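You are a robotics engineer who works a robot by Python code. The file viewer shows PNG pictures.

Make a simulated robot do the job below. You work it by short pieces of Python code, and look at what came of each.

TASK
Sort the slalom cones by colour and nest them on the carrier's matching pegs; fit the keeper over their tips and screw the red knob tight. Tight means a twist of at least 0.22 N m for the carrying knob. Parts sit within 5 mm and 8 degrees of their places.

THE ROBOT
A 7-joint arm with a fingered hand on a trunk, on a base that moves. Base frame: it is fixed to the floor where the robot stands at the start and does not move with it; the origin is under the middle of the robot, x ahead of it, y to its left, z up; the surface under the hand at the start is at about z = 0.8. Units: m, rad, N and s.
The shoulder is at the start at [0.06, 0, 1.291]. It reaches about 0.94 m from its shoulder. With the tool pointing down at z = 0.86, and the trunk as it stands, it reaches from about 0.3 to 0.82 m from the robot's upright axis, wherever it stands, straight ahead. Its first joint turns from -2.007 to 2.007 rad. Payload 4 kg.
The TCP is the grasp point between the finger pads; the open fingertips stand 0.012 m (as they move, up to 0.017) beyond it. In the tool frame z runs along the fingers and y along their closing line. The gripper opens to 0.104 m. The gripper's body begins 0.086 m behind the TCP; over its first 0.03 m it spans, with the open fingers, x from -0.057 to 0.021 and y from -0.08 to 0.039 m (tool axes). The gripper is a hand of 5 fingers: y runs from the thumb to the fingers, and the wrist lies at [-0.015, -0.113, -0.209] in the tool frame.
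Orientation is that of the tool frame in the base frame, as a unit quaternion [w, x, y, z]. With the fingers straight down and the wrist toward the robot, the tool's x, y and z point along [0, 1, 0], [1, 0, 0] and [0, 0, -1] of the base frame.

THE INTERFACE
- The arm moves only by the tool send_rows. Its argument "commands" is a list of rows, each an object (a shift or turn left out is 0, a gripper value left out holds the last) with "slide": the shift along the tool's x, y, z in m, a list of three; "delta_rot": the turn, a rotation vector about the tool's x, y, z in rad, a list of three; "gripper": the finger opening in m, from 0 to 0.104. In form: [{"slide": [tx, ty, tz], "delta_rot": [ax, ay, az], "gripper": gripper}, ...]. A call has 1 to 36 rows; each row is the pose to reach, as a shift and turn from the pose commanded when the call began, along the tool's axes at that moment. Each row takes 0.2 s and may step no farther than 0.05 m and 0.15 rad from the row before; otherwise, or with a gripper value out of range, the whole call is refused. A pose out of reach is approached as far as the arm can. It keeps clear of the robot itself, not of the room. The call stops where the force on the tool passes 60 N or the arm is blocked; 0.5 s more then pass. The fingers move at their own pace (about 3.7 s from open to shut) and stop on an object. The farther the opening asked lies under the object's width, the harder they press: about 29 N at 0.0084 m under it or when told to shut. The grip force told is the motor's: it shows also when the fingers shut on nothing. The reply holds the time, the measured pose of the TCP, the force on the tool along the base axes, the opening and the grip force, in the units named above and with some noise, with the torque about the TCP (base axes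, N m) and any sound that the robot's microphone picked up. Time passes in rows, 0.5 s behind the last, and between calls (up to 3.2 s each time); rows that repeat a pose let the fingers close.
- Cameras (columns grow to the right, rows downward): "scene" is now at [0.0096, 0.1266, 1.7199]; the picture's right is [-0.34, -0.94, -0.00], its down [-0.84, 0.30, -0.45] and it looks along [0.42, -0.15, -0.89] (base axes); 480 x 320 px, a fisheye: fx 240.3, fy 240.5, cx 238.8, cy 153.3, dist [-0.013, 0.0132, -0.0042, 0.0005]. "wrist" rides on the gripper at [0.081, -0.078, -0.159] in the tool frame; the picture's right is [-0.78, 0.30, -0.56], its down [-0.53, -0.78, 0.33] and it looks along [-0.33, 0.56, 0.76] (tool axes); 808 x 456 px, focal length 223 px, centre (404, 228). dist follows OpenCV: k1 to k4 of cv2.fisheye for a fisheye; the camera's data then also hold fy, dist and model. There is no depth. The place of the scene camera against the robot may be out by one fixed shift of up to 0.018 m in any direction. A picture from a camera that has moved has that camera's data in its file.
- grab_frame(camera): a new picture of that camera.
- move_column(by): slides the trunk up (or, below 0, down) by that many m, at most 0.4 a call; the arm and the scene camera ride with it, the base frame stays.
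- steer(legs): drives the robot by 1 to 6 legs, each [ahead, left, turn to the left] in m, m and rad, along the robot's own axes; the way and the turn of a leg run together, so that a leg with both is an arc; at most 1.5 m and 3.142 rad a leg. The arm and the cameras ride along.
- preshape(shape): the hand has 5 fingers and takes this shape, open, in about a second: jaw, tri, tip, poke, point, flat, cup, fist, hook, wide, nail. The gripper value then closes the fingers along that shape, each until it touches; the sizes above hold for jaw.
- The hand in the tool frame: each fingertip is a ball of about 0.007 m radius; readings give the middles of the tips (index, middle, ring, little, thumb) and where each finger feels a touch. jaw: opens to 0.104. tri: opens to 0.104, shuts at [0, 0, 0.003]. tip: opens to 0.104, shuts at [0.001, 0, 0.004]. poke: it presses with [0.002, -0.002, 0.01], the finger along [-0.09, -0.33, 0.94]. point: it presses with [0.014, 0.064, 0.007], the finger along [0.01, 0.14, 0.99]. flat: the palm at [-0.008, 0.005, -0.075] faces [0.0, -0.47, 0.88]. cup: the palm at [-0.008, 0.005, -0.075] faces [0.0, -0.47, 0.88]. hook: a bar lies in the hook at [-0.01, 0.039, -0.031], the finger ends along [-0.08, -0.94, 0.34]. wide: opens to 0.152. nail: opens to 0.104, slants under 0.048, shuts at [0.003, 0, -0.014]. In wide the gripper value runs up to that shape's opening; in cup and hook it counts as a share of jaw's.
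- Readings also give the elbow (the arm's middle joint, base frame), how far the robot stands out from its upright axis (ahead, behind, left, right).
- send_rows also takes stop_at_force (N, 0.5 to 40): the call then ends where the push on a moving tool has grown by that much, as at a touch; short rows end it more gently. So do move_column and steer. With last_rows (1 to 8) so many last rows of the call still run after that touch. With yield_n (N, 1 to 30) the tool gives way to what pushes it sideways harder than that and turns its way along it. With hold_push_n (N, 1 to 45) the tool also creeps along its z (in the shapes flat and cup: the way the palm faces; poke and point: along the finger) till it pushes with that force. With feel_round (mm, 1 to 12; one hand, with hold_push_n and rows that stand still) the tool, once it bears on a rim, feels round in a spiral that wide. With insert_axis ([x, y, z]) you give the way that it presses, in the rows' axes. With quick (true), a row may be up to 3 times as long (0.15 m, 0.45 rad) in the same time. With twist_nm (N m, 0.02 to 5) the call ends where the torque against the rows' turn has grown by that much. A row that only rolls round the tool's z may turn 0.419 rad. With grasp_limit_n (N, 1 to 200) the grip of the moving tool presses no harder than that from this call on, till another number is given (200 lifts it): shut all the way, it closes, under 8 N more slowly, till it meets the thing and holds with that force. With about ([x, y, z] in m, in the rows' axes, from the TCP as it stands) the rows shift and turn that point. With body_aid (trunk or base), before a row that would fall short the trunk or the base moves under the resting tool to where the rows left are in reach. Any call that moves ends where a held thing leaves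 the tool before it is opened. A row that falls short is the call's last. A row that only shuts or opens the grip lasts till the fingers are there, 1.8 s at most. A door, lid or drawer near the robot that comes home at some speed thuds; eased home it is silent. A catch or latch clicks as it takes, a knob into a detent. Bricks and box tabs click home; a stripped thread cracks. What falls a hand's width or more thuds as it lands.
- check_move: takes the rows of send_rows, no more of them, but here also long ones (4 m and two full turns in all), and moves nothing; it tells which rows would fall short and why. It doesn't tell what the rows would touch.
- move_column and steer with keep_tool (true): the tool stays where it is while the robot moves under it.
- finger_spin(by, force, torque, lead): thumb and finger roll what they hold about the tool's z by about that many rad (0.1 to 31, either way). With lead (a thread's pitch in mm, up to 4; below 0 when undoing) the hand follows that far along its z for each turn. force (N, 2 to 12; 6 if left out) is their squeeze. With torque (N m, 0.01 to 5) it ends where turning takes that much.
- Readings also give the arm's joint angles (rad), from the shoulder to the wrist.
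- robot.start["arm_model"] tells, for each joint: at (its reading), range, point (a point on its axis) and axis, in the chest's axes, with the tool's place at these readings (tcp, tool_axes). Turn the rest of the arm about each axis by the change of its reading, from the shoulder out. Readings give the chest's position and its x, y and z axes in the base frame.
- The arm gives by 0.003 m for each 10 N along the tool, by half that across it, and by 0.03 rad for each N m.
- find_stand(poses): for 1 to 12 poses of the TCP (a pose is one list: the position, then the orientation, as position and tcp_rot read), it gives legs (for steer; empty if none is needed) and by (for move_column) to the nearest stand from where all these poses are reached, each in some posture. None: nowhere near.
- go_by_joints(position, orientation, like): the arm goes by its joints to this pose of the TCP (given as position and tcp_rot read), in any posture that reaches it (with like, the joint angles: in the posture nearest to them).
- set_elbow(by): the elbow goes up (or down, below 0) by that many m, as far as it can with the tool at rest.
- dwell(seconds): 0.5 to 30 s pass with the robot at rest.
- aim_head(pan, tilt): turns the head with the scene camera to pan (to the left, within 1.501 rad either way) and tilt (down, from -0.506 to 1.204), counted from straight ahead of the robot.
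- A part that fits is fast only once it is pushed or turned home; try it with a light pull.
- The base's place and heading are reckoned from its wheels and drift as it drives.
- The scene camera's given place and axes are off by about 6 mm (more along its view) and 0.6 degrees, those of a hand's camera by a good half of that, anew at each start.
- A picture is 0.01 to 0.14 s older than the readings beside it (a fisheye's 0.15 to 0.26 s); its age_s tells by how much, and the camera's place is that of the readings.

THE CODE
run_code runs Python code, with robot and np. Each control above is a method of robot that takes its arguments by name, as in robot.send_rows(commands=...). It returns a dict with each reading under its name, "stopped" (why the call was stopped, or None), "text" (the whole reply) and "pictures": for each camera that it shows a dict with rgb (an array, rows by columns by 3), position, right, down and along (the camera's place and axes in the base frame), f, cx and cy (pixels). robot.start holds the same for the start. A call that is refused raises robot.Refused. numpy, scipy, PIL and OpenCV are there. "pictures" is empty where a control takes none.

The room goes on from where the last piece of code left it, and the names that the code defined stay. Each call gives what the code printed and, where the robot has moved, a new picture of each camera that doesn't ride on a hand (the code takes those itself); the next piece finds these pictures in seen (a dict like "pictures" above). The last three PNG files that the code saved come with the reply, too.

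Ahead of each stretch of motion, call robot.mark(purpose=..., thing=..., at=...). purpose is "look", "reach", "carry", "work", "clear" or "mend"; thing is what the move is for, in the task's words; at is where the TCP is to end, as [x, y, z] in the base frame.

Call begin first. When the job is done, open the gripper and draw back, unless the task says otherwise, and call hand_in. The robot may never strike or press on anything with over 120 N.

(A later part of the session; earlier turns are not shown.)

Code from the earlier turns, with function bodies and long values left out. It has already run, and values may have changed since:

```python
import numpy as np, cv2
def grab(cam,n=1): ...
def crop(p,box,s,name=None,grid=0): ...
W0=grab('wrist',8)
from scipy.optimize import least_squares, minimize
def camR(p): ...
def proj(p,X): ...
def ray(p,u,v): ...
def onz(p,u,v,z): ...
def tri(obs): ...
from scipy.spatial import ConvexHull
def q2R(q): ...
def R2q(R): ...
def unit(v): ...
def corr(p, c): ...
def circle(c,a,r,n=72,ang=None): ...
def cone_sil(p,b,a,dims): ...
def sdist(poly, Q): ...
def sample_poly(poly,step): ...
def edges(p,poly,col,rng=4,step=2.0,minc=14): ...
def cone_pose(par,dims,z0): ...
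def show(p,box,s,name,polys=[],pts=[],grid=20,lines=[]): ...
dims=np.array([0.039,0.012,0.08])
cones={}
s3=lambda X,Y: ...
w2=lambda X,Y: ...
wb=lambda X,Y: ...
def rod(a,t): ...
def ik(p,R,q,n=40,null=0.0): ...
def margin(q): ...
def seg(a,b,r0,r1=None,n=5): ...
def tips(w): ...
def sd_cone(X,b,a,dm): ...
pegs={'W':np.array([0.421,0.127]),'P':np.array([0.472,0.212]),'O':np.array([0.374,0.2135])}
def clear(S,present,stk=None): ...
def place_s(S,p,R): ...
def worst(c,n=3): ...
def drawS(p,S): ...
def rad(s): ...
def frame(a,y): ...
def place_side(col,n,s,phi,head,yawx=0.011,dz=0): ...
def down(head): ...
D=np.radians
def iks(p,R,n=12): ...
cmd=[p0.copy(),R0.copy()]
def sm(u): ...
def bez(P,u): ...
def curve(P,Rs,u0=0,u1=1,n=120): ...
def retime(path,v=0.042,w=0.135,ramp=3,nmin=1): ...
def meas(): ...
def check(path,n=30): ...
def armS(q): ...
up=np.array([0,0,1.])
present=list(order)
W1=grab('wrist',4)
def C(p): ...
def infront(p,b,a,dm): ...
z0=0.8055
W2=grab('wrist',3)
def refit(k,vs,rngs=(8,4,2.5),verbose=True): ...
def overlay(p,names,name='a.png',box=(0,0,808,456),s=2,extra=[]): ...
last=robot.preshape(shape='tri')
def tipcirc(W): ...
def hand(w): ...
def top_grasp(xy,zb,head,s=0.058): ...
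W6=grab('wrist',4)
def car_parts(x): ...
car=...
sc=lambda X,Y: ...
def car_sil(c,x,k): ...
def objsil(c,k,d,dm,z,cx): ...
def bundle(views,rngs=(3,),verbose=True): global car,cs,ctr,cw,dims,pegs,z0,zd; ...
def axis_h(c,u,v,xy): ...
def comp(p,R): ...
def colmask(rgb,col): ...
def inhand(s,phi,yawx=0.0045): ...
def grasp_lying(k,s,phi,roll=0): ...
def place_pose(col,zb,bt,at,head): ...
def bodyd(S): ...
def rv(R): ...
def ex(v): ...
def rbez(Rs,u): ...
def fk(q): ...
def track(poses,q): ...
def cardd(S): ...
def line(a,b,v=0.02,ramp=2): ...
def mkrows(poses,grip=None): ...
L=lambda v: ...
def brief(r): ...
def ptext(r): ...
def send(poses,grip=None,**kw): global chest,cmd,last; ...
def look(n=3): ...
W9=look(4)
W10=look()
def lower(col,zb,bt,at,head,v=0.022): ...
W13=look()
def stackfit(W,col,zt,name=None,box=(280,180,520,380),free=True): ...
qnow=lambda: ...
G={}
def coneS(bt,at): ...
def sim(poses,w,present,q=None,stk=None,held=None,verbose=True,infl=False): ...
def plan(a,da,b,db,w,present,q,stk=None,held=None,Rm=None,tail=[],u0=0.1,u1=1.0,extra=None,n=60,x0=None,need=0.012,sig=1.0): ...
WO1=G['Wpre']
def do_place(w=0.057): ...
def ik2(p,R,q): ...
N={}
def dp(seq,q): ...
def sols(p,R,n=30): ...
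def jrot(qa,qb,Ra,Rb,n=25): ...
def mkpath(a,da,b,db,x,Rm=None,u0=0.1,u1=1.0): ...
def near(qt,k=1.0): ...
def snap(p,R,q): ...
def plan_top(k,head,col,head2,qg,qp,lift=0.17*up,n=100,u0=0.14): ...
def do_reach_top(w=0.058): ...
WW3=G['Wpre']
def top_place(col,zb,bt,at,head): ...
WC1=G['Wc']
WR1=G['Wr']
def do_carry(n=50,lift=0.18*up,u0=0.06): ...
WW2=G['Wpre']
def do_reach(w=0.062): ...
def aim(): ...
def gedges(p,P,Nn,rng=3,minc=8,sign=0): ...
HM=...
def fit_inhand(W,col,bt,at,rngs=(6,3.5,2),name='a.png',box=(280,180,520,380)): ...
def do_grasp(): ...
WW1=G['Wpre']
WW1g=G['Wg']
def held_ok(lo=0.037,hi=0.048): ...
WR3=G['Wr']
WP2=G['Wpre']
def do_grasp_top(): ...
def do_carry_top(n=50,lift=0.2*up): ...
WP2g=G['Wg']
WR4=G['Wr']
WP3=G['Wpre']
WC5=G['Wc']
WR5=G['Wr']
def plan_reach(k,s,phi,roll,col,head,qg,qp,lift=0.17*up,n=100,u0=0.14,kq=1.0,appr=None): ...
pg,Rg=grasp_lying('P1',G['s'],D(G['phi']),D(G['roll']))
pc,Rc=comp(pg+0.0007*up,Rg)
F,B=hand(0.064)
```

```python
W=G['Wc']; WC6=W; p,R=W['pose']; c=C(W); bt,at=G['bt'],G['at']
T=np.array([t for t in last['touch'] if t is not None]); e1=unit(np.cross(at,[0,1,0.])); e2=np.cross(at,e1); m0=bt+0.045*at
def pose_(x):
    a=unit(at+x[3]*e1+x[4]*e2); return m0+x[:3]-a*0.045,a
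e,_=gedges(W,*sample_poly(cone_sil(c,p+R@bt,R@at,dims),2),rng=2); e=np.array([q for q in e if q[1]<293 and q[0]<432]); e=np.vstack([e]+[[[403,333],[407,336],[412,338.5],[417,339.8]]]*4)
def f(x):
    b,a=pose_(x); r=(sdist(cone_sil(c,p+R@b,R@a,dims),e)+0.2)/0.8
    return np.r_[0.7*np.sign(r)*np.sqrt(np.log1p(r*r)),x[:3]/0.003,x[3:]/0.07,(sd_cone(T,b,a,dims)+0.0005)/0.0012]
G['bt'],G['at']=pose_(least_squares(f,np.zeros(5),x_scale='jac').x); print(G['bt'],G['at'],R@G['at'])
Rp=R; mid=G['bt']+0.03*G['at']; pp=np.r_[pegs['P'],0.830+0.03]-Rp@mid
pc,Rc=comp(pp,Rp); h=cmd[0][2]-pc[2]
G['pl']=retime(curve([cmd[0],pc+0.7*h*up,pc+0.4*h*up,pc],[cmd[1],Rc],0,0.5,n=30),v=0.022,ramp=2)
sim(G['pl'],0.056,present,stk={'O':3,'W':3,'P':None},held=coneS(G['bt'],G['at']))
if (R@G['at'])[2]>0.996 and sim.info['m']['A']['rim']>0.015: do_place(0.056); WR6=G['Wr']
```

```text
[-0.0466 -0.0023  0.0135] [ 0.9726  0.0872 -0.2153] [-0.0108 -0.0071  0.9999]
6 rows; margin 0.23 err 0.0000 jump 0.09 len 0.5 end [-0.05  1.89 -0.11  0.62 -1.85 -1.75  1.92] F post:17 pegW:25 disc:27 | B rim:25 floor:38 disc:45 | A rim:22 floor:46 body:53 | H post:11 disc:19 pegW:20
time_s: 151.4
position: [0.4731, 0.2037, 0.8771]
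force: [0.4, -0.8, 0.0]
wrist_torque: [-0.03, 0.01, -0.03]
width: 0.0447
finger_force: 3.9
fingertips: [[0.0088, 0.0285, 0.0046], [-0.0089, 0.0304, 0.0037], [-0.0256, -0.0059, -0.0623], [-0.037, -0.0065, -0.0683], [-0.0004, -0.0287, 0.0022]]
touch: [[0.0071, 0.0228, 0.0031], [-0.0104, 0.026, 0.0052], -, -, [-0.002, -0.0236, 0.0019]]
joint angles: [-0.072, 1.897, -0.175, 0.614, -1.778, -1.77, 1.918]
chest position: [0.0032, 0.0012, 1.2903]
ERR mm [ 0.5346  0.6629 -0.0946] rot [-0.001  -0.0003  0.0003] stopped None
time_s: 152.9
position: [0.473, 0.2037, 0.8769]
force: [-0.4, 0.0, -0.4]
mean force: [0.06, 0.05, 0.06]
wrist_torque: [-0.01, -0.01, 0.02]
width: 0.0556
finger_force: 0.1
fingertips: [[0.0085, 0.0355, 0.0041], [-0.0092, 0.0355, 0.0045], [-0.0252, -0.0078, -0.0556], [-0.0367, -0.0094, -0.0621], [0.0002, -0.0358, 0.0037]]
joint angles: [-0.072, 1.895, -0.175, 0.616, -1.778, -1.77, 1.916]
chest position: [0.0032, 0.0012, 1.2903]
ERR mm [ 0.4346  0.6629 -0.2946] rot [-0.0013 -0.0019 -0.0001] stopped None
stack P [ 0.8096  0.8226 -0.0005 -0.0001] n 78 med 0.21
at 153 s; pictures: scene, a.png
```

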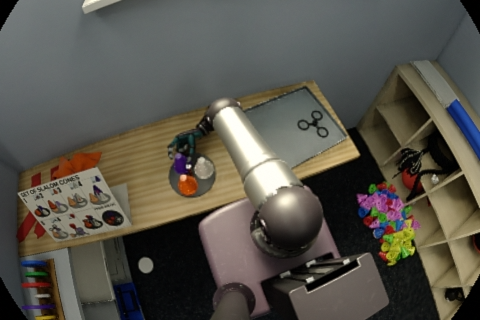

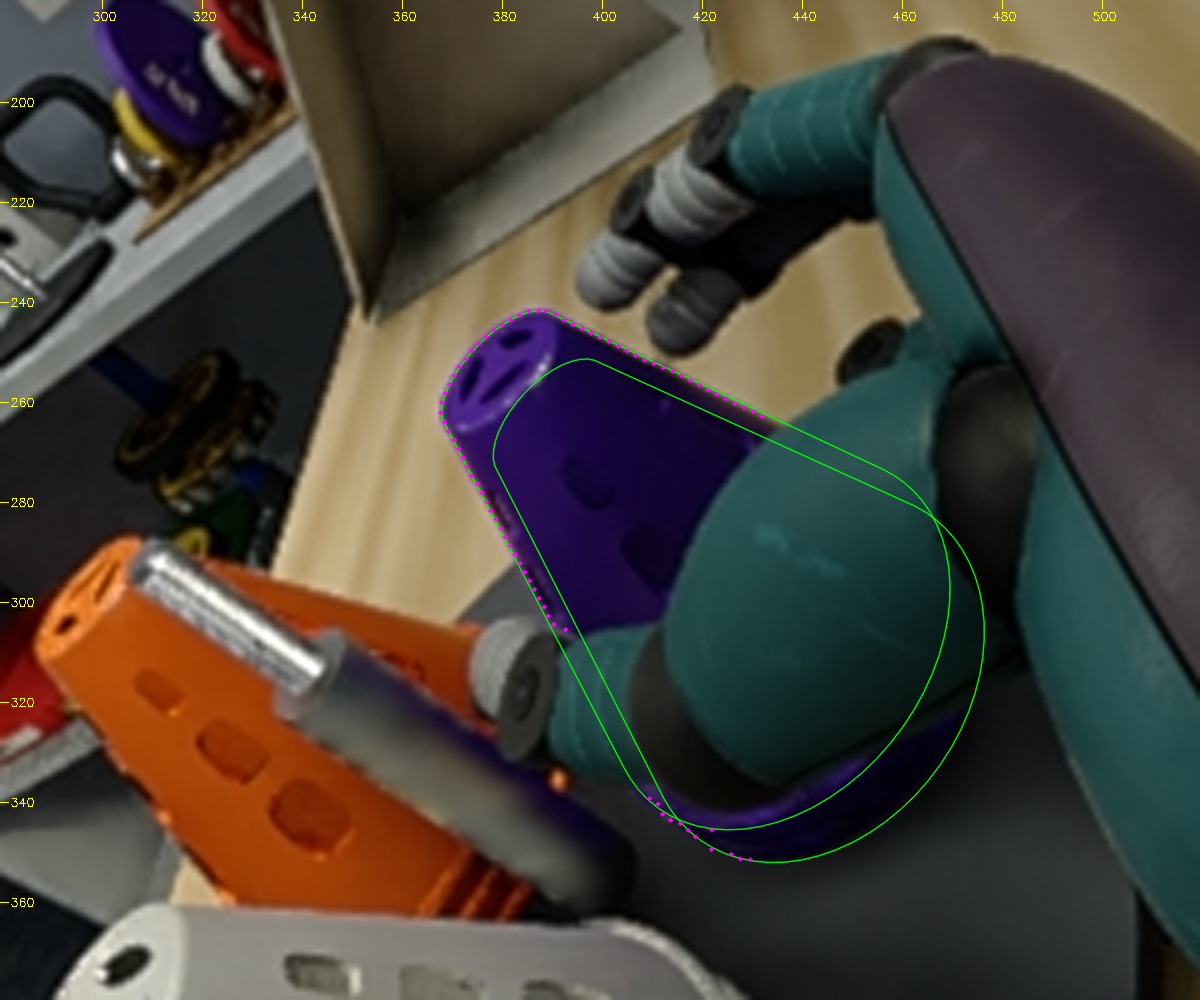

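```python
# post
obsT=[(W6,404.2,329.7),(W13,347.7,219.6),(WC1,383.6,333.0),(WR1,467.3,340.0),(WR3,331.3,234.0),(WR4,359.0,263.2),(WC5,385.6,352.2),(WR5,304.2,280.5),(WC6,387.0,348.3),(WR6,309.0,292.0)]
obsS=[(W6,387.6,329.8),(W13,367.3,242.2),(WC1,369.0,332.5),(WR3,351.8,257.0),(WR4,337.6,273.4),(WC5,403.8,365.2),(WR5,335.6,306.6),(WC6,408.2,362.8),(WR6,341.5,314.7)]
print(tri([(C(W),u,v) for W,u,v in obsT])); print(tri([(C(W),u,v) for W,u,v in obsS]))
# keeper: pose = (bottom centre, R), kd = ring dist, ring outer, ring inner, ring t, hub r, hub h, hole r
kd=np.array([0.056,0.029,0.021,0.004,0.013,0.016,0.0048])
def Rz(t): return ex([0,0,t])
def keeper_parts(c,o,R,kd):
    out=[]; a=R[:,2]
    for i in range(3):
        m=o+R@Rz(i*2*np.pi/3)@[kd[0],0,0]
        out.append(('ro',cone_sil(c,m,a,(kd[1],kd[1],kd[3])),None))
        out.append(('ri',cone_sil(c,m,a,(kd[2],kd[2],1e-5)),cone_sil(c,m+a*kd[3],a,(kd[2],kd[2],1e-5))))
    out.append(('hub',cone_sil(c,o,a,(kd[4],kd[4],kd[5])),None))
    out.append(('hole',cone_sil(c,o+a*kd[5],a,(kd[6],kd[6],1e-5)),None))
    return out
def ksd(part,e): return sdist(part[1],e) if part[2] is None else np.maximum(sdist(part[1],e),sdist(part[2],e))
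def keeper_edges(W,parts,rg,mask=False):
    E=[]
    for pt in parts:
        P,Nn=sample_poly(pt[1],2.5)
        if pt[2] is not None: P=P-Nn*np.maximum(sdist(pt[2],P),0)[:,None]
        e,_=gedges(W,P,Nn,rg,minc=14,sign=-1 if pt[0]=='ri' else 1)
        if mask and len(e): e=np.array([q for q in e if cv2.pointPolygonTest(HM,(float(q[0]),float(q[1])),False)<0]).reshape(-1,2)
        E.append(e)
    return E
rob=lambda r:0.7*np.sign(r)*np.sqrt(np.log1p(r*r))
A_=onz(C(WW3),246,151,z0+0.004);B_=onz(C(WW3),226,86,z0+0.004);C_=onz(C(WW3),304.5,123.5,z0+0.004); print(A_,B_,C_); m=(A_+B_+C_)/3
kp=np.array([m[0],m[1],np.arctan2(*(A_-m)[[1,0]])]); kv=[W1,W2,W9,WW3,WW2,WP2,WP2g,W10]; dv=np.zeros((len(kv),3)); zk=z0
for rg in (8,4,2):
    E=[keeper_edges(W,keeper_parts(C(W),np.r_[kp[:2],zk]+d,Rz(kp[2]),kd),rg) for W,d in zip(kv,dv)]
    def f(x):
        res=[x[11:]/0.001,[(x[10]-z0)/0.001]]
        for W,Ew,d in zip(kv,E,x[11:].reshape(-1,3)):
            for pt,e in zip(keeper_parts(C(W),np.r_[x[:2],x[10]]+d,Rz(x[2]),x[3:10]),Ew):
                if len(e): res.append(rob(ksd(pt,e)/max(.7,rg/4)))
        return np.concatenate(res)
    x=least_squares(f,np.r_[kp,kd,zk,dv.ravel()],x_scale='jac',max_nfev=12).x; kp,kd,zk,dv=x[:3],x[3:10],x[10],x[11:].reshape(-1,3)
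print(kp,np.degrees(kp[2]),kd,zk,dv)
def kpolys(c,o,R): return [P for pt in keeper_parts(c,o,R,kd) for P in pt[1:] if P is not None]
show(WW3,(190,55,335,180),8,'a.png',kpolys(C(WW3),np.r_[kp[:2],zk]+dv[3],Rz(kp[2])))
show(W9,(0,270,330,456),5,'b.png',kpolys(C(W9),np.r_[kp[:2],zk]+dv[2],Rz(kp[2])))
```

```text
(array([0.4223, 0.1795, 0.9208]), [array([-0.1, -0.5]), array([-0.6, -1.2]), array([ 0.5, -0.2]), array([0.2, 1.6]), array([-0.9, -0.6]), array([-1.2,  0.5]), array([0.4, 0.7]), array([0.1, 0.6]), array([ 0.1, -0.1]), array([1.8, 0.6])])
(array([0.4222, 0.1795, 0.8876]), [array([ 0.4, -0.7]), array([ 0.2, -0.1]), array([ 0.8, -0.3]), array([-0.1, -0.6]), array([-0.4,  0.5]), array([0.2, 0.7]), array([-0.4,  0.1]), array([ 0. , -0.2]), array([1.5, 0.2])])
[ 0.4937 -0.3683  0.8072] [ 0.5222 -0.4611  0.8072] [ 0.4266 -0.4406  0.8072]
[ 0.4799 -0.4232  1.3538] 77.56519557770179 [0.0559 0.0289 0.0204 0.0042 0.0138 0.0186 0.0048] 0.8039661747476025 [[ 0.0003 -0.0002  0.0008]
 [ 0.0005  0.0002 -0.0003]
 [ 0.      0.0002  0.0006]
 [ 0.0001 -0.0003  0.0004]
 [-0.0001  0.0006  0.0011]
 [-0.0006  0.0003 -0.0002]
 [ 0.     -0.0009 -0.0011]
 [-0.0002  0.0003 -0.0005]]
at 153 s; pictures: a.png, b.png
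```

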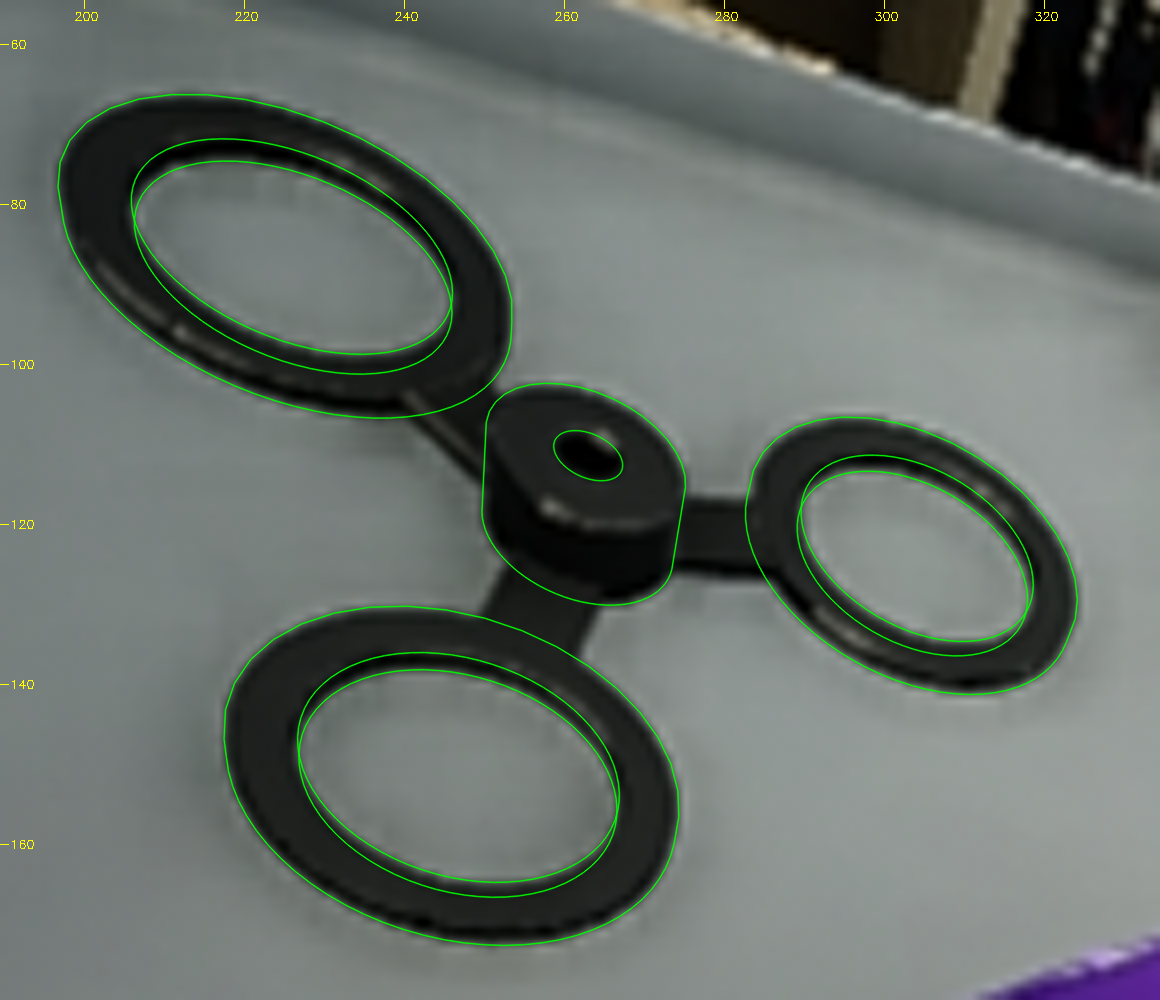

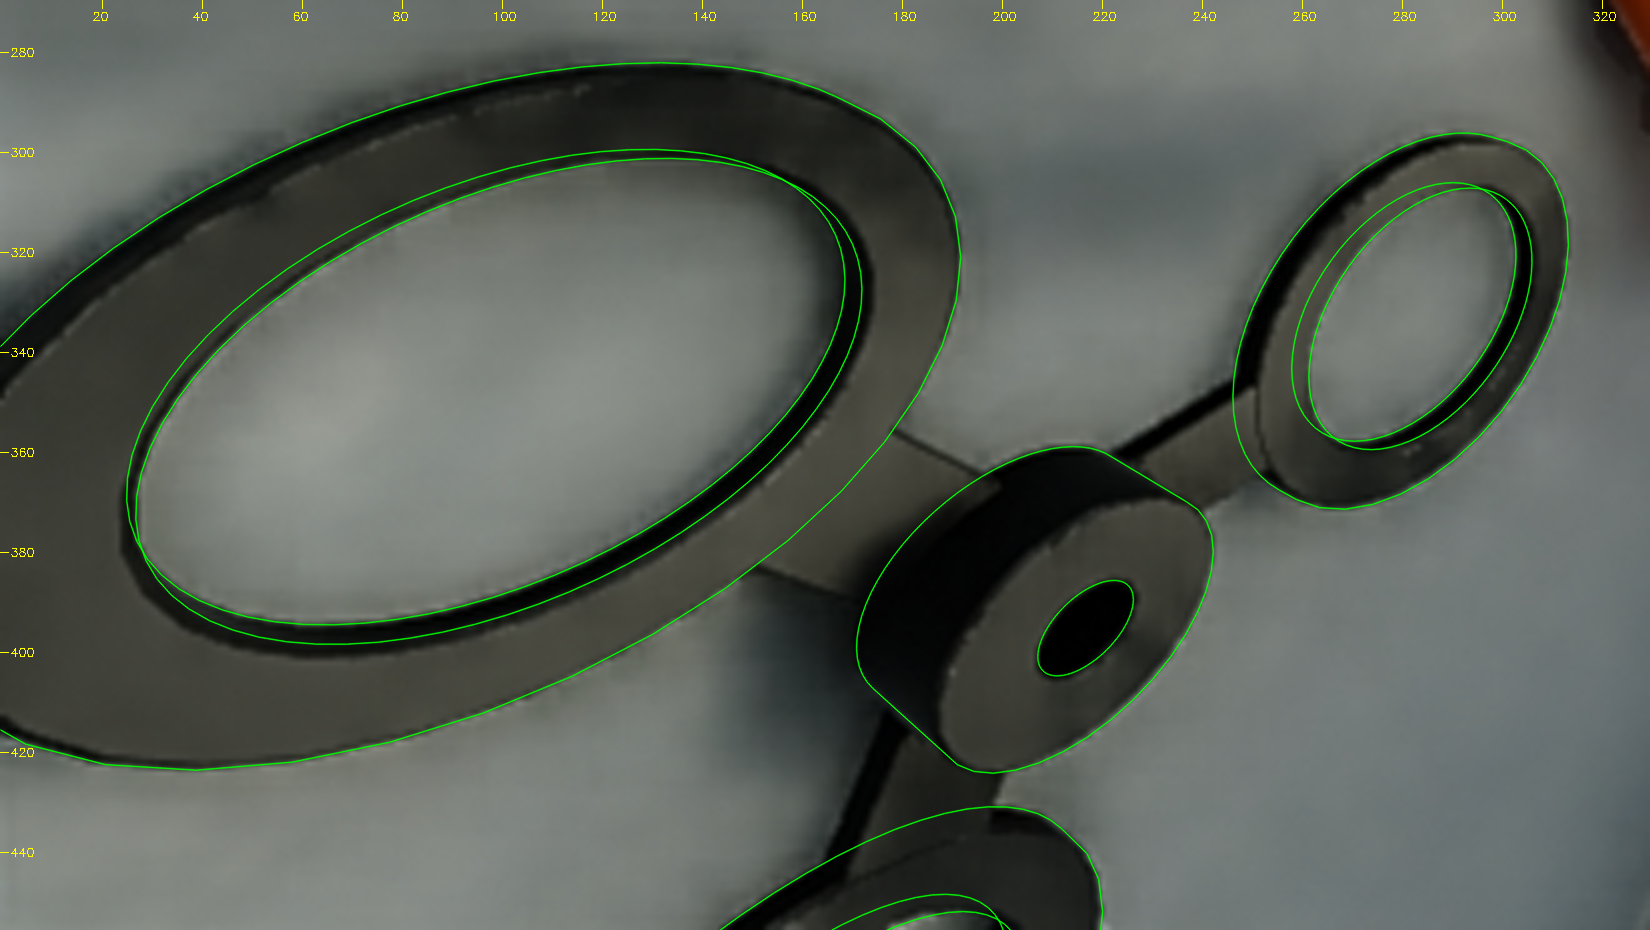

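```python
# knob: corner radius, head bottom, head top, boss radius
nd=np.array([0.021,0.016,0.031,0.012])
def knob_parts(c,o,R,nd):
    t=np.arange(8)*np.pi/4; ring=lambda r,z:np.c_[r*np.cos(t),r*np.sin(t),np.full(8,z)]
    X=np.vstack([ring(nd[0],nd[1]+0.001),ring(nd[0]-0.001,nd[1]),ring(nd[0],nd[2]-0.001),ring(nd[0]-0.001,nd[2])]); P=proj(c,o+X@R.T)
    return [P[ConvexHull(P).vertices],cone_sil(c,o,R[:,2],(nd[3],nd[3],nd[1]))]
_cm4=colmask
def colmask(rgb,col):
    a=rgb.astype(float); r,g,b=a[...,0],a[...,1],a[...,2]
    if col=='R': return (r>1.8*g)&(r>1.8*b)&(r>22)&(g-b<0.16*r)
    return _cm4(rgb,col)
def knob_edges(W,parts,rg):
    e=np.vstack([edges(W,P,'R',rng=rg,minc=10) for P in parts]); return e
nv_=[W0,WO1,WW3,WW1,WW1g,WC1,WP3]; best=None
for a0 in (0,15,30):
    kn=np.array([0.464,-0.081,D(a0)]); nd_=nd.copy(); dv=np.zeros((len(nv_),3))
    for rg in (8,4,2):
        E=[knob_edges(W,knob_parts(C(W),np.r_[kn[:2],zk]+d,Rz(kn[2]),nd_),rg) for W,d in zip(nv_,dv)]
        def f(x):
            res=[x[7:]/0.001]
            for W,e,d in zip(nv_,E,x[7:].reshape(-1,3)):
                A,B=knob_parts(C(W),np.r_[x[:2],zk]+d,Rz(x[2]),x[3:7])
                if len(e): res.append(rob(np.minimum(sdist(A,e),sdist(B,e))/max(.7,rg/4)))
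            return np.concatenate(res)
        s=least_squares(f,np.r_[kn,nd_,dv.ravel()],x_scale='jac',max_nfev=15); x=s.x; kn,nd_,dv=x[:3],x[3:7],x[7:].reshape(-1,3)
    print(s.cost,len(s.fun),kn,np.degrees(kn[2]),nd_)
    if best is None or s.cost/len(s.fun)<best[0]: best=(s.cost/len(s.fun),kn,nd_,dv)
_,kn,nd,dv=best; print(dv)
show(WW1,(230,180,330,265),9,'a.png',knob_parts(C(WW1),np.r_[kn[:2],zk]+dv[3],Rz(kn[2]),nd))
show(WP3,(340,15,415,85),11,'b.png',knob_parts(C(WP3),np.r_[kn[:2],zk]+dv[6],Rz(kn[2]),nd))
```

```text
39.911739036840835 587 [ 0.4647 -0.0825 -0.079 ] -4.5271070062377134 [0.0196 0.0187 0.033  0.0115]
40.10785980206616 587 [ 0.4647 -0.0825 -0.0789] -4.518824377081554 [0.0196 0.0187 0.033  0.0115]
40.44016022304543 588 [ 0.4647 -0.0825  0.7068] 40.49771219095108 [0.0196 0.0187 0.033  0.0115]
[[-0.0003 -0.0003 -0.0003]
 [-0.0004  0.0001 -0.0002]
 [-0.0004 -0.0006  0.0001]
 [ 0.0003 -0.0008 -0.0001]
 [ 0.0006  0.0003  0.0005]
 [-0.0004  0.     -0.0003]
 [ 0.0006  0.0013  0.0015]]
at 153 s; pictures: a.png, b.png
```

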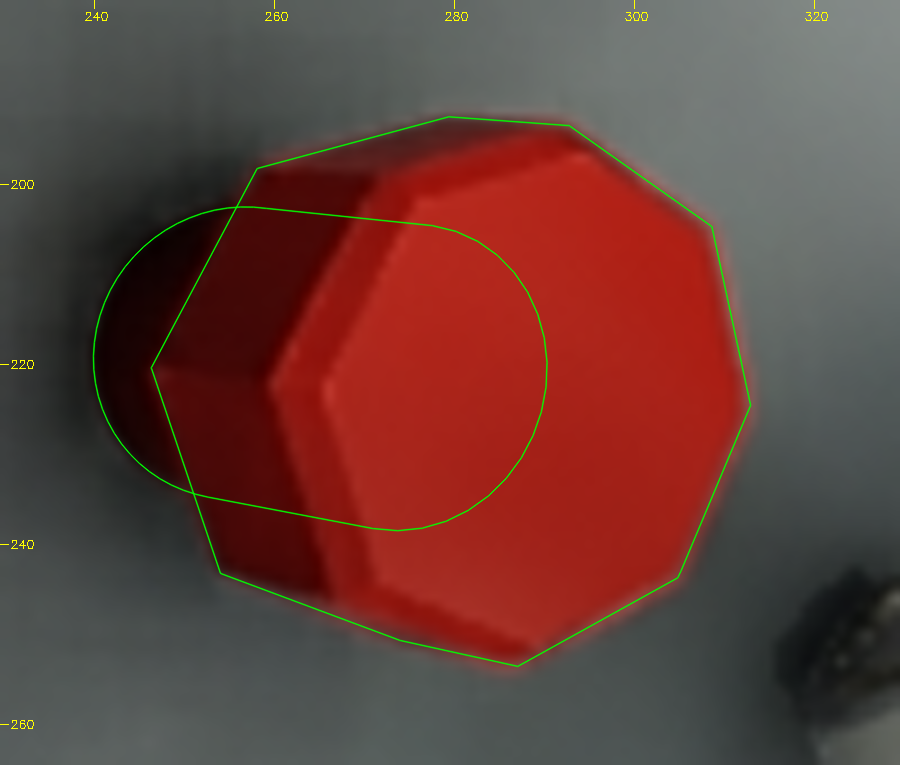

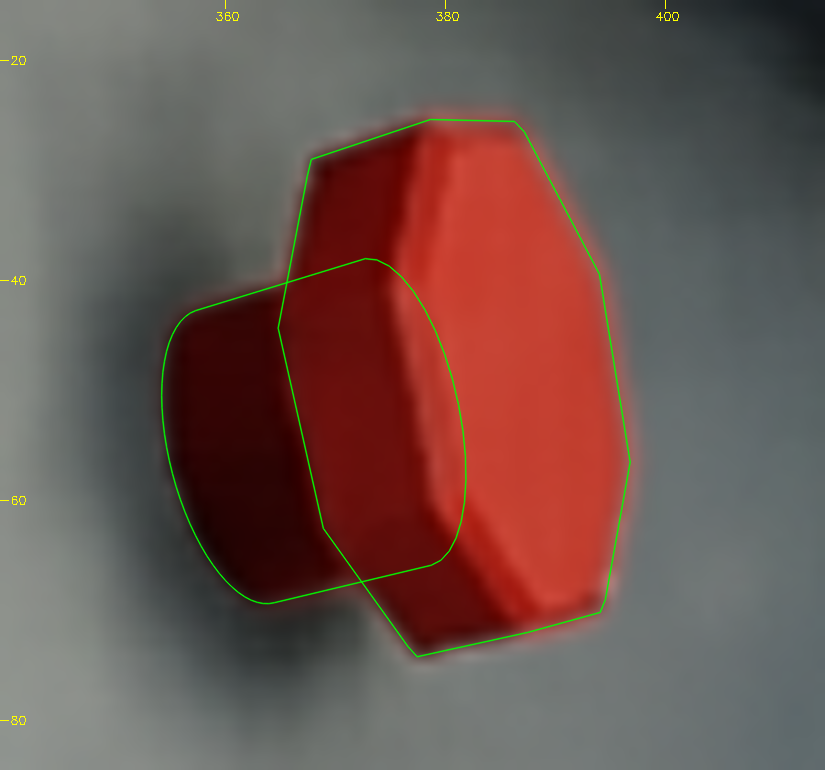

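```python
knob=kn[:2].copy(); post=np.array([0.4223,0.1795]); ZSH=0.8876; ZST=0.9208; zpost=0.921
def kgrasp(h): R=down(h); return np.r_[kp[:2],zk+0.0125]-R@np.array([-0.0003,0,0.0038]),R
def kplace(h): R=down(h); return np.r_[post,ZSH+0.0125]-R@np.array([-0.0003,0,0.0038]),R
N['K']=[(h,q) for h in (17.6,137.6,-102.4) for q in sols(*kgrasp(D(h)),60)]
N['Kp']=[(h,q) for h in (-30.8,89.2,-150.8) for q in sols(*kplace(D(h)),60)]
c,out=dp(['K','Kp'],qnow())
for k,h,q in out: print(k,h,np.round(q,2))
pg,Rg=kgrasp(D(out[0][1])); pre=(pg+0.05*up,Rg); qg=out[0][2]
p1,Q1=plan(tuple(cmd),0.17*up,pre,0.08*up,0.055,[],qnow(),tail=line(pre,(pg,Rg)),u0=0.12,n=80,Rm=jrot(qnow(),qg,cmd[1],Rg),extra=near(qg))
def keeperS(o,R):
    X=np.vstack([circle(o+R@Rz(i*2*np.pi/3)@[kd[0],0,0],R[:,2],kd[1],12) for i in range(3)]+[[o]]); return np.c_[X,np.zeros(len(X))]
ot=Rg.T@(np.r_[kp[:2],zk]-pg); Rt=Rg.T@Rz(kp[2])
for h,qp in ((hh,min([q for h_,q in N['Kp'] if h_==hh],key=lambda q:np.linalg.norm(q-Q1[-1]))) for hh in (-30.8,89.2)):
    pp,Rp=kplace(D(h)); pre2=(pp+0.06*up,Rp)
    p2,Q2=plan((pg,Rg),0.2*up,pre2,0.07*up,0.03,[],Q1[-1],held=keeperS(ot,Rt),tail=line(pre2,(pp,Rp)),u0=0.06,n=40,Rm=jrot(Q1[-1],qp,Rg,Rp),extra=near(qp))
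    check(p1+[(pg,Rg)]+p2+[(pp,Rp)],36)
```

```text
K 17.6 [ 0.91  1.54 -0.15  0.93 -1.95 -0.82  1.01]
Kp 89.2 [ 0.31  1.2   0.54  1.86 -2.47 -0.23  0.84]
cost 6.42 [ 0.0029  0.03   -0.0162  0.2737  0.0466  0.0627]
20 rows; margin 0.21 err 0.0000 jump 0.14 len 2.3 end [ 0.73  1.46 -0.49  1.05 -1.64 -1.01  0.98] F pegP:5 post:17 pegW:28 | B rim:36 pegP:48 floor:50 | A rim:34 floor:58 body:59
cost 4.88 [ 0.0514 -0.0468 -0.0204  0.1602  0.2427 -0.2542]
20 rows; margin 0.48 err 0.0003 jump 0.21 len 3.8 end [-1.33  1.06 -0.68  2.07 -0.63  0.1   2.13] F floor:18 post:35 pegO:52 | B rim:86 floor:91 post:106 | A pole:11 body:93 rim:133 | H floor:12 rim:21 post:27
check: every row is in reach
fingertips at the last pose, as now bent (base frame): [[0.457, 0.171, 0.9], [0.448, 0.156, 0.9], [0.403, 0.164, 0.96], [0.396, 0.154, 0.966], [0.391, 0.2, 0.901]]
cost 3.45 [ 0.0013  0.0107 -0.0065  0.0351  0.0243 -0.0301]
20 rows; margin 0.56 err 0.0000 jump 0.13 len 2.3 end [-0.32  0.91 -0.17  1.94 -1.68 -0.77  0.47] F floor:18 post:35 pegW:53 | B rim:86 floor:91 post:106 | A pole:68 body:93 rim:133 | H floor:12 rim:21 post:27
check: every row is in reach
fingertips at the last pose, as now bent (base frame): [[0.413, 0.216, 0.9], [0.431, 0.216, 0.9], [0.447, 0.173, 0.96], [0.459, 0.171, 0.966], [0.421, 0.145, 0.901]]
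at 153 s; pictures: scene
```

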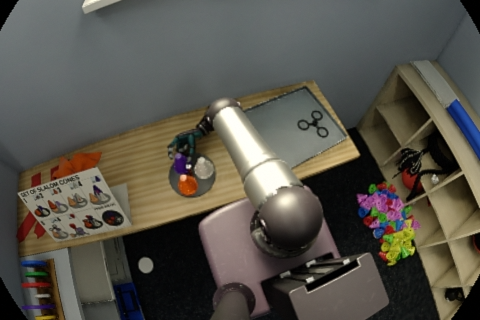

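```python
robot.mark(purpose='reach',thing='keeper',at=L(pg))
send(p1,[0.056]*6+[0.044]*(len(p1)-6))
WK=look(4)
def fit_keeper(W,o,R,free,rngs=(6,3,1.5),name='a.png',box=(270,190,500,400)):
    c=C(W); x=np.zeros(6); idx=np.array(free)
    def pose(y):
        x=np.zeros(6); x[idx]=y; return o+x[:3],ex(x[3:])@R
    y=np.zeros(len(idx))
    for rg in rngs:
        E=keeper_edges(W,keeper_parts(c,*pose(y),kd),rg,True)
        f=lambda y:np.concatenate([y/np.array([.003]*3+[.06]*3)[idx]]+[rob(ksd(pt,e)/max(.6,rg/4)) for pt,e in zip(keeper_parts(c,*pose(y),kd),E) if len(e)])
        s=least_squares(f,y,x_scale='jac'); y=s.x
    print('keeper d',y,'n',len(s.fun),'med %.2f'%np.median(abs(s.fun)))
    if name: show(W,box,5,name,kpolys(c,*pose(y)),[e for e in E if len(e)])
    return pose(y)
ko,kR=fit_keeper(WK,np.r_[kp[:2],zk],Rz(kp[2]),[0,1,2,5]); print(ko)
SK=grab('scene',8); crop(SK,(160,140,225,205),14,'b.png')
```

```text
time_s: 158.1
position: [0.4803, -0.4226, 0.872]
force: [-0.9, 0.4, -0.4]
wrist_torque: [0.01, 0.0, -0.02]
width: 0.0447
finger_force: 0.1
fingertips: [[0.0091, 0.0294, 0.0044], [-0.0099, 0.029, 0.004], [-0.0247, -0.0075, -0.0551], [-0.0359, -0.0078, -0.0618], [-0.0007, -0.0301, 0.0033]]
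joint angles: [0.656, 1.501, -0.63, 1.058, -1.497, -1.086, 0.983]
chest position: [0.0016, -0.0023, 1.2913]
ERR mm [0.4959 0.32   1.7338] rot [-0.0004  0.0028 -0.0006] stopped None
keeper d [ 0.0011  0.0012  0.0007 -0.0016] n 332 med 0.16
[ 0.481  -0.422   0.8047]
at 158 s; pictures: scene, a.png, b.png
```

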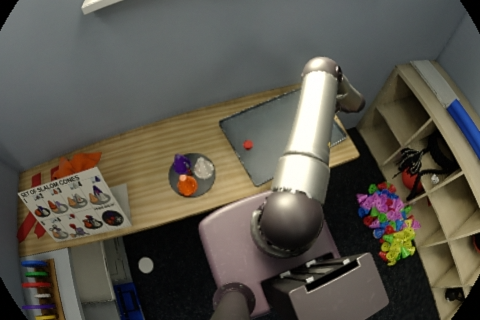

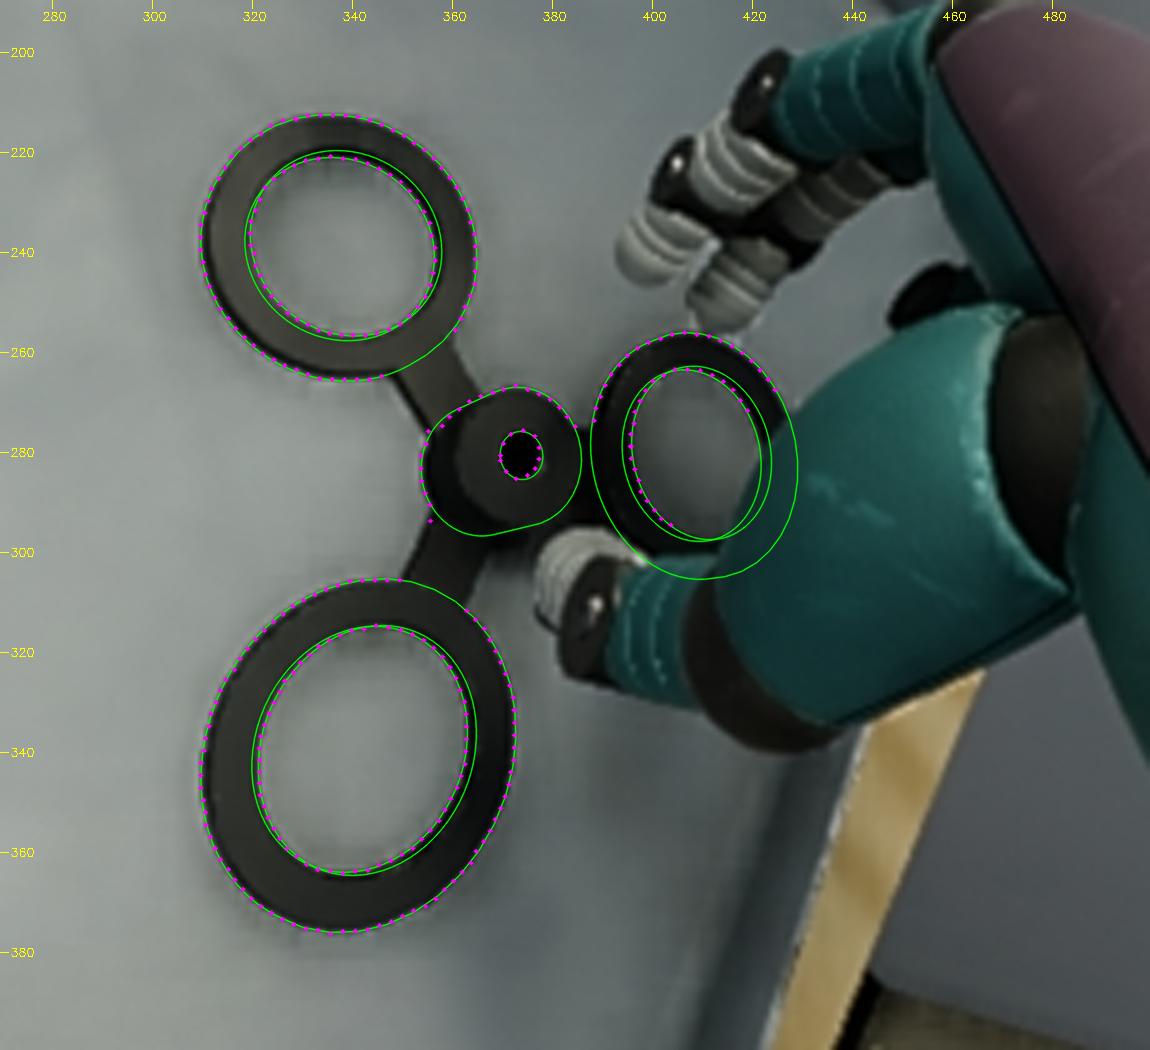

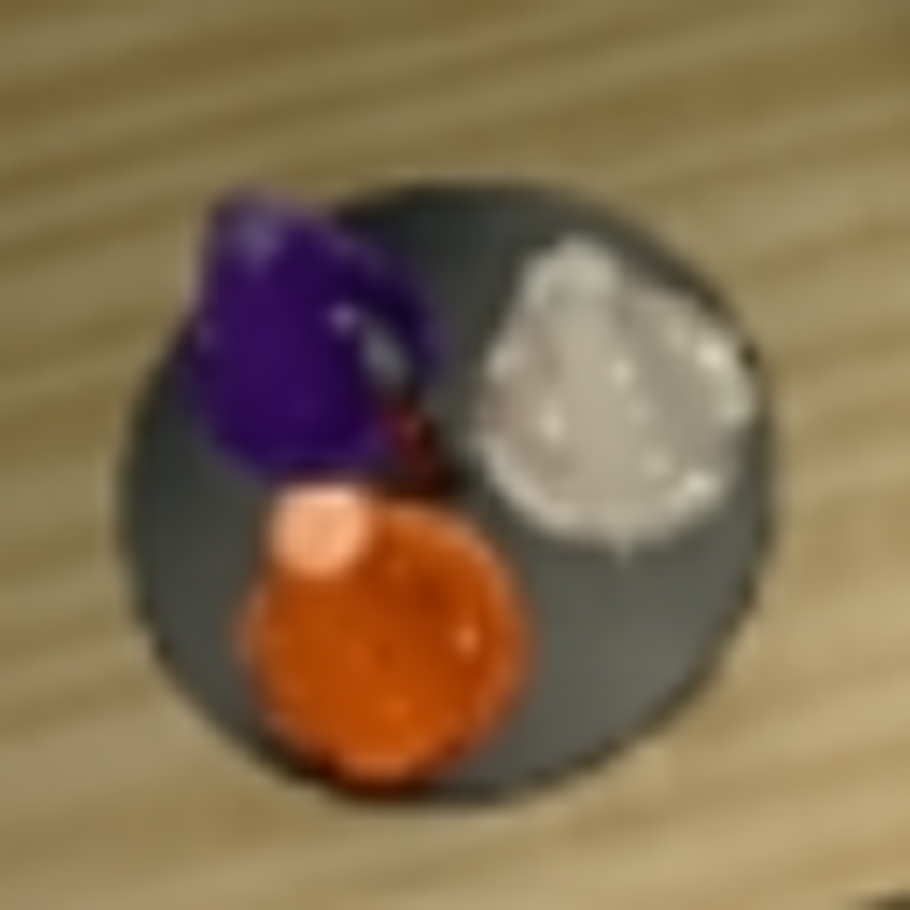

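```python
pg=ko+0.0125*up-Rg@np.array([-0.0003,0.001,0.0038]); pc,Rc=comp(pg,Rg)
pa=line(tuple(cmd),(pc,Rc),v=0.016)
send(pa+[pa[-1]]*2,[0.044]*len(pa)+[0.017]*2,grasp_limit_n=12)
WKg=look(4); o2,R2=fit_keeper(WKg,ko,kR,range(6)); p,R=meas(); ot=R.T@(o2-p); Rt=R.T@R2; print(ot,Rt)
```

```text
time_s: 161.1
position: [0.4793, -0.4214, 0.8208]
force: [0.7, 0.3, 3.2]
mean force: [0.59, -0.01, 4.41]
wrist_torque: [0.03, 0.1, -0.01]
width: 0.0214
finger_force: 11.5
fingertips: [[0.0087, 0.016, 0.004], [-0.0081, 0.0195, 0.0041], [-0.0242, -0.0075, -0.0624], [-0.0367, -0.007, -0.0679], [0.0, -0.017, 0.0032]]
touch: [[0.0073, 0.0119, 0.0046], [-0.0064, 0.014, 0.0045], -, -, [0.0013, -0.0147, 0.0047]]
joint angles: [0.688, 1.616, -0.604, 0.956, -1.461, -1.044, 0.96]
chest position: [0.0012, -0.0021, 1.2913]
ERR mm [-0.1836  0.93    1.5609] rot [-0.0016  0.0012 -0.0024] stopped None
keeper d [ 0.0005  0.0003 -0.0009  0.0029  0.0038  0.0129] n 326 med 0.16
[-0.001  0.002  0.017] [[ 0.8722  0.4891 -0.0055]
 [ 0.4892 -0.8722  0.004 ]
 [-0.0029 -0.0062 -1.    ]]
at 161 s; pictures: scene, a.png
```

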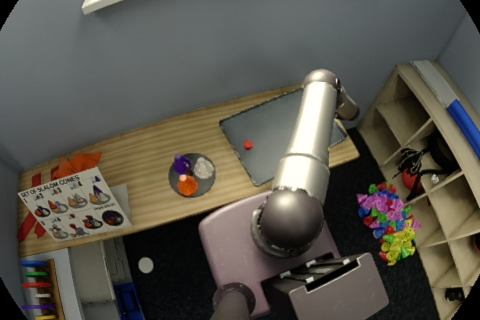

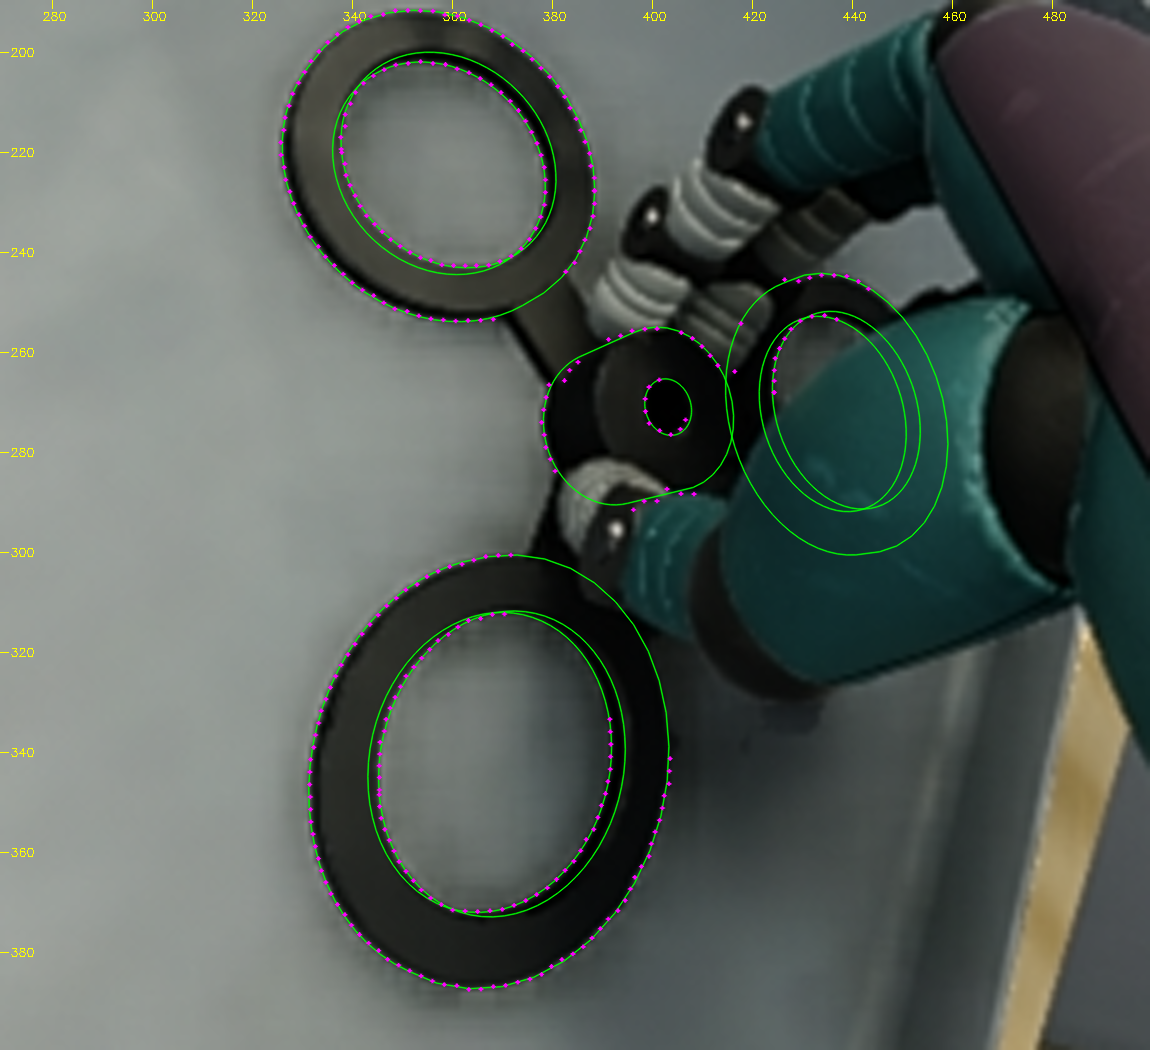

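```python
def keeper_tool(zb,ot,Rt,xy=None):
    xy=post if xy is None else xy
    Rs=[Rz(car[2]+i*2*np.pi/3)@Rt.T for i in range(3)]; R=min(Rs,key=lambda R:np.linalg.norm(rv(R@down(D(89.2)).T)))
    return np.r_[xy,zb]-R@ot,R
pp,Rp=keeper_tool(ZSH,ot,Rt); pre2=keeper_tool(ZST+0.03,ot,Rt); qp=np.array([-0.3,1.1,-0.17,1.9,-1.6,-0.77,0.45])
p2,Q2=plan(tuple(cmd),0.2*up,pre2,0.07*up,0.03,[],qnow(),held=keeperS(ot,Rt),tail=line(pre2,(pp,Rp)),u0=0.06,n=30,sig=0.3,Rm=jrot(qnow(),qp,cmd[1],Rp))
r=check(p2+[(pp,Rp)],36)
if 'every row' in r['text']:
    robot.mark(purpose='carry',thing='keeper',at=L(pp))
    send(p2)
    WKc=look(6); p,R=meas(); o2,R2=fit_keeper(WKc,p+R@ot,R@Rt,range(6),rngs=(4,2.5,1.5)); print(R.T@(o2-p),R.T@R2,o2)
    show(WKc,(335,240,425,320),12,'b.png',[proj(C(WKc),circle(np.r_[post,ZST],up,0.004)),proj(C(WKc),circle(np.r_[post,ZSH],up,0.008))]+[proj(C(WKc),circle(np.r_[pegs[k],0.824+dims[2]],up,dims[1])) for k in pegs],grid=10)
```

```text
cost 3.56 [ 0.0168 -0.0066  0.0029  0.0263  0.0516  0.0035]
20 rows; margin 0.58 err 0.0000 jump 0.12 len 2.3 end [-0.45  0.93 -0.33  1.95 -1.59 -0.87  0.46] F floor:17 post:38 pegW:56 | B rim:86 floor:90 post:110 | A pole:63 body:92 rim:132 | H floor:10 rim:22 post:30
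check: every row is in reach
fingertips at the last pose, as now bent (base frame): [[0.413, 0.195, 0.901], [0.43, 0.198, 0.901], [0.446, 0.171, 0.968], [0.458, 0.171, 0.973], [0.421, 0.161, 0.902]]
time_s: 165.7
position: [0.4211, 0.1814, 0.9692]
force: [0.4, -0.7, -0.2]
wrist_torque: [0.02, 0.02, 0.03]
width: 0.022
finger_force: 8.5
fingertips: [[0.0087, 0.016, 0.004], [-0.0083, 0.0183, 0.0045], [-0.0251, -0.0041, -0.0652], [-0.037, -0.0056, -0.0693], [-0.0001, -0.0184, 0.0025]]
touch: [[0.0061, 0.0122, 0.0041], [-0.0068, 0.0142, 0.0033], -, -, [-0.0012, -0.0137, 0.0024]]
joint angles: [-0.431, 0.918, -0.297, 1.951, -1.6, -0.848, 0.457]
chest position: [0.0021, 0.0014, 1.2913]
ERR mm [-0.0969  3.9499  1.4187] rot [ 0.0001 -0.0004  0.0006] stopped None
keeper d [ 0.0017 -0.0023 -0.0013  0.0053 -0.0107 -0.0079] n 318 med 0.20
[-0.0027 -0.0003  0.0183] [[ 0.8683  0.496   0.005 ]
 [ 0.496  -0.8683 -0.0016]
 [ 0.0036  0.0039 -1.    ]] [0.4239 0.1811 0.9509]
at 166 s; pictures: scene, a.png, b.png
```

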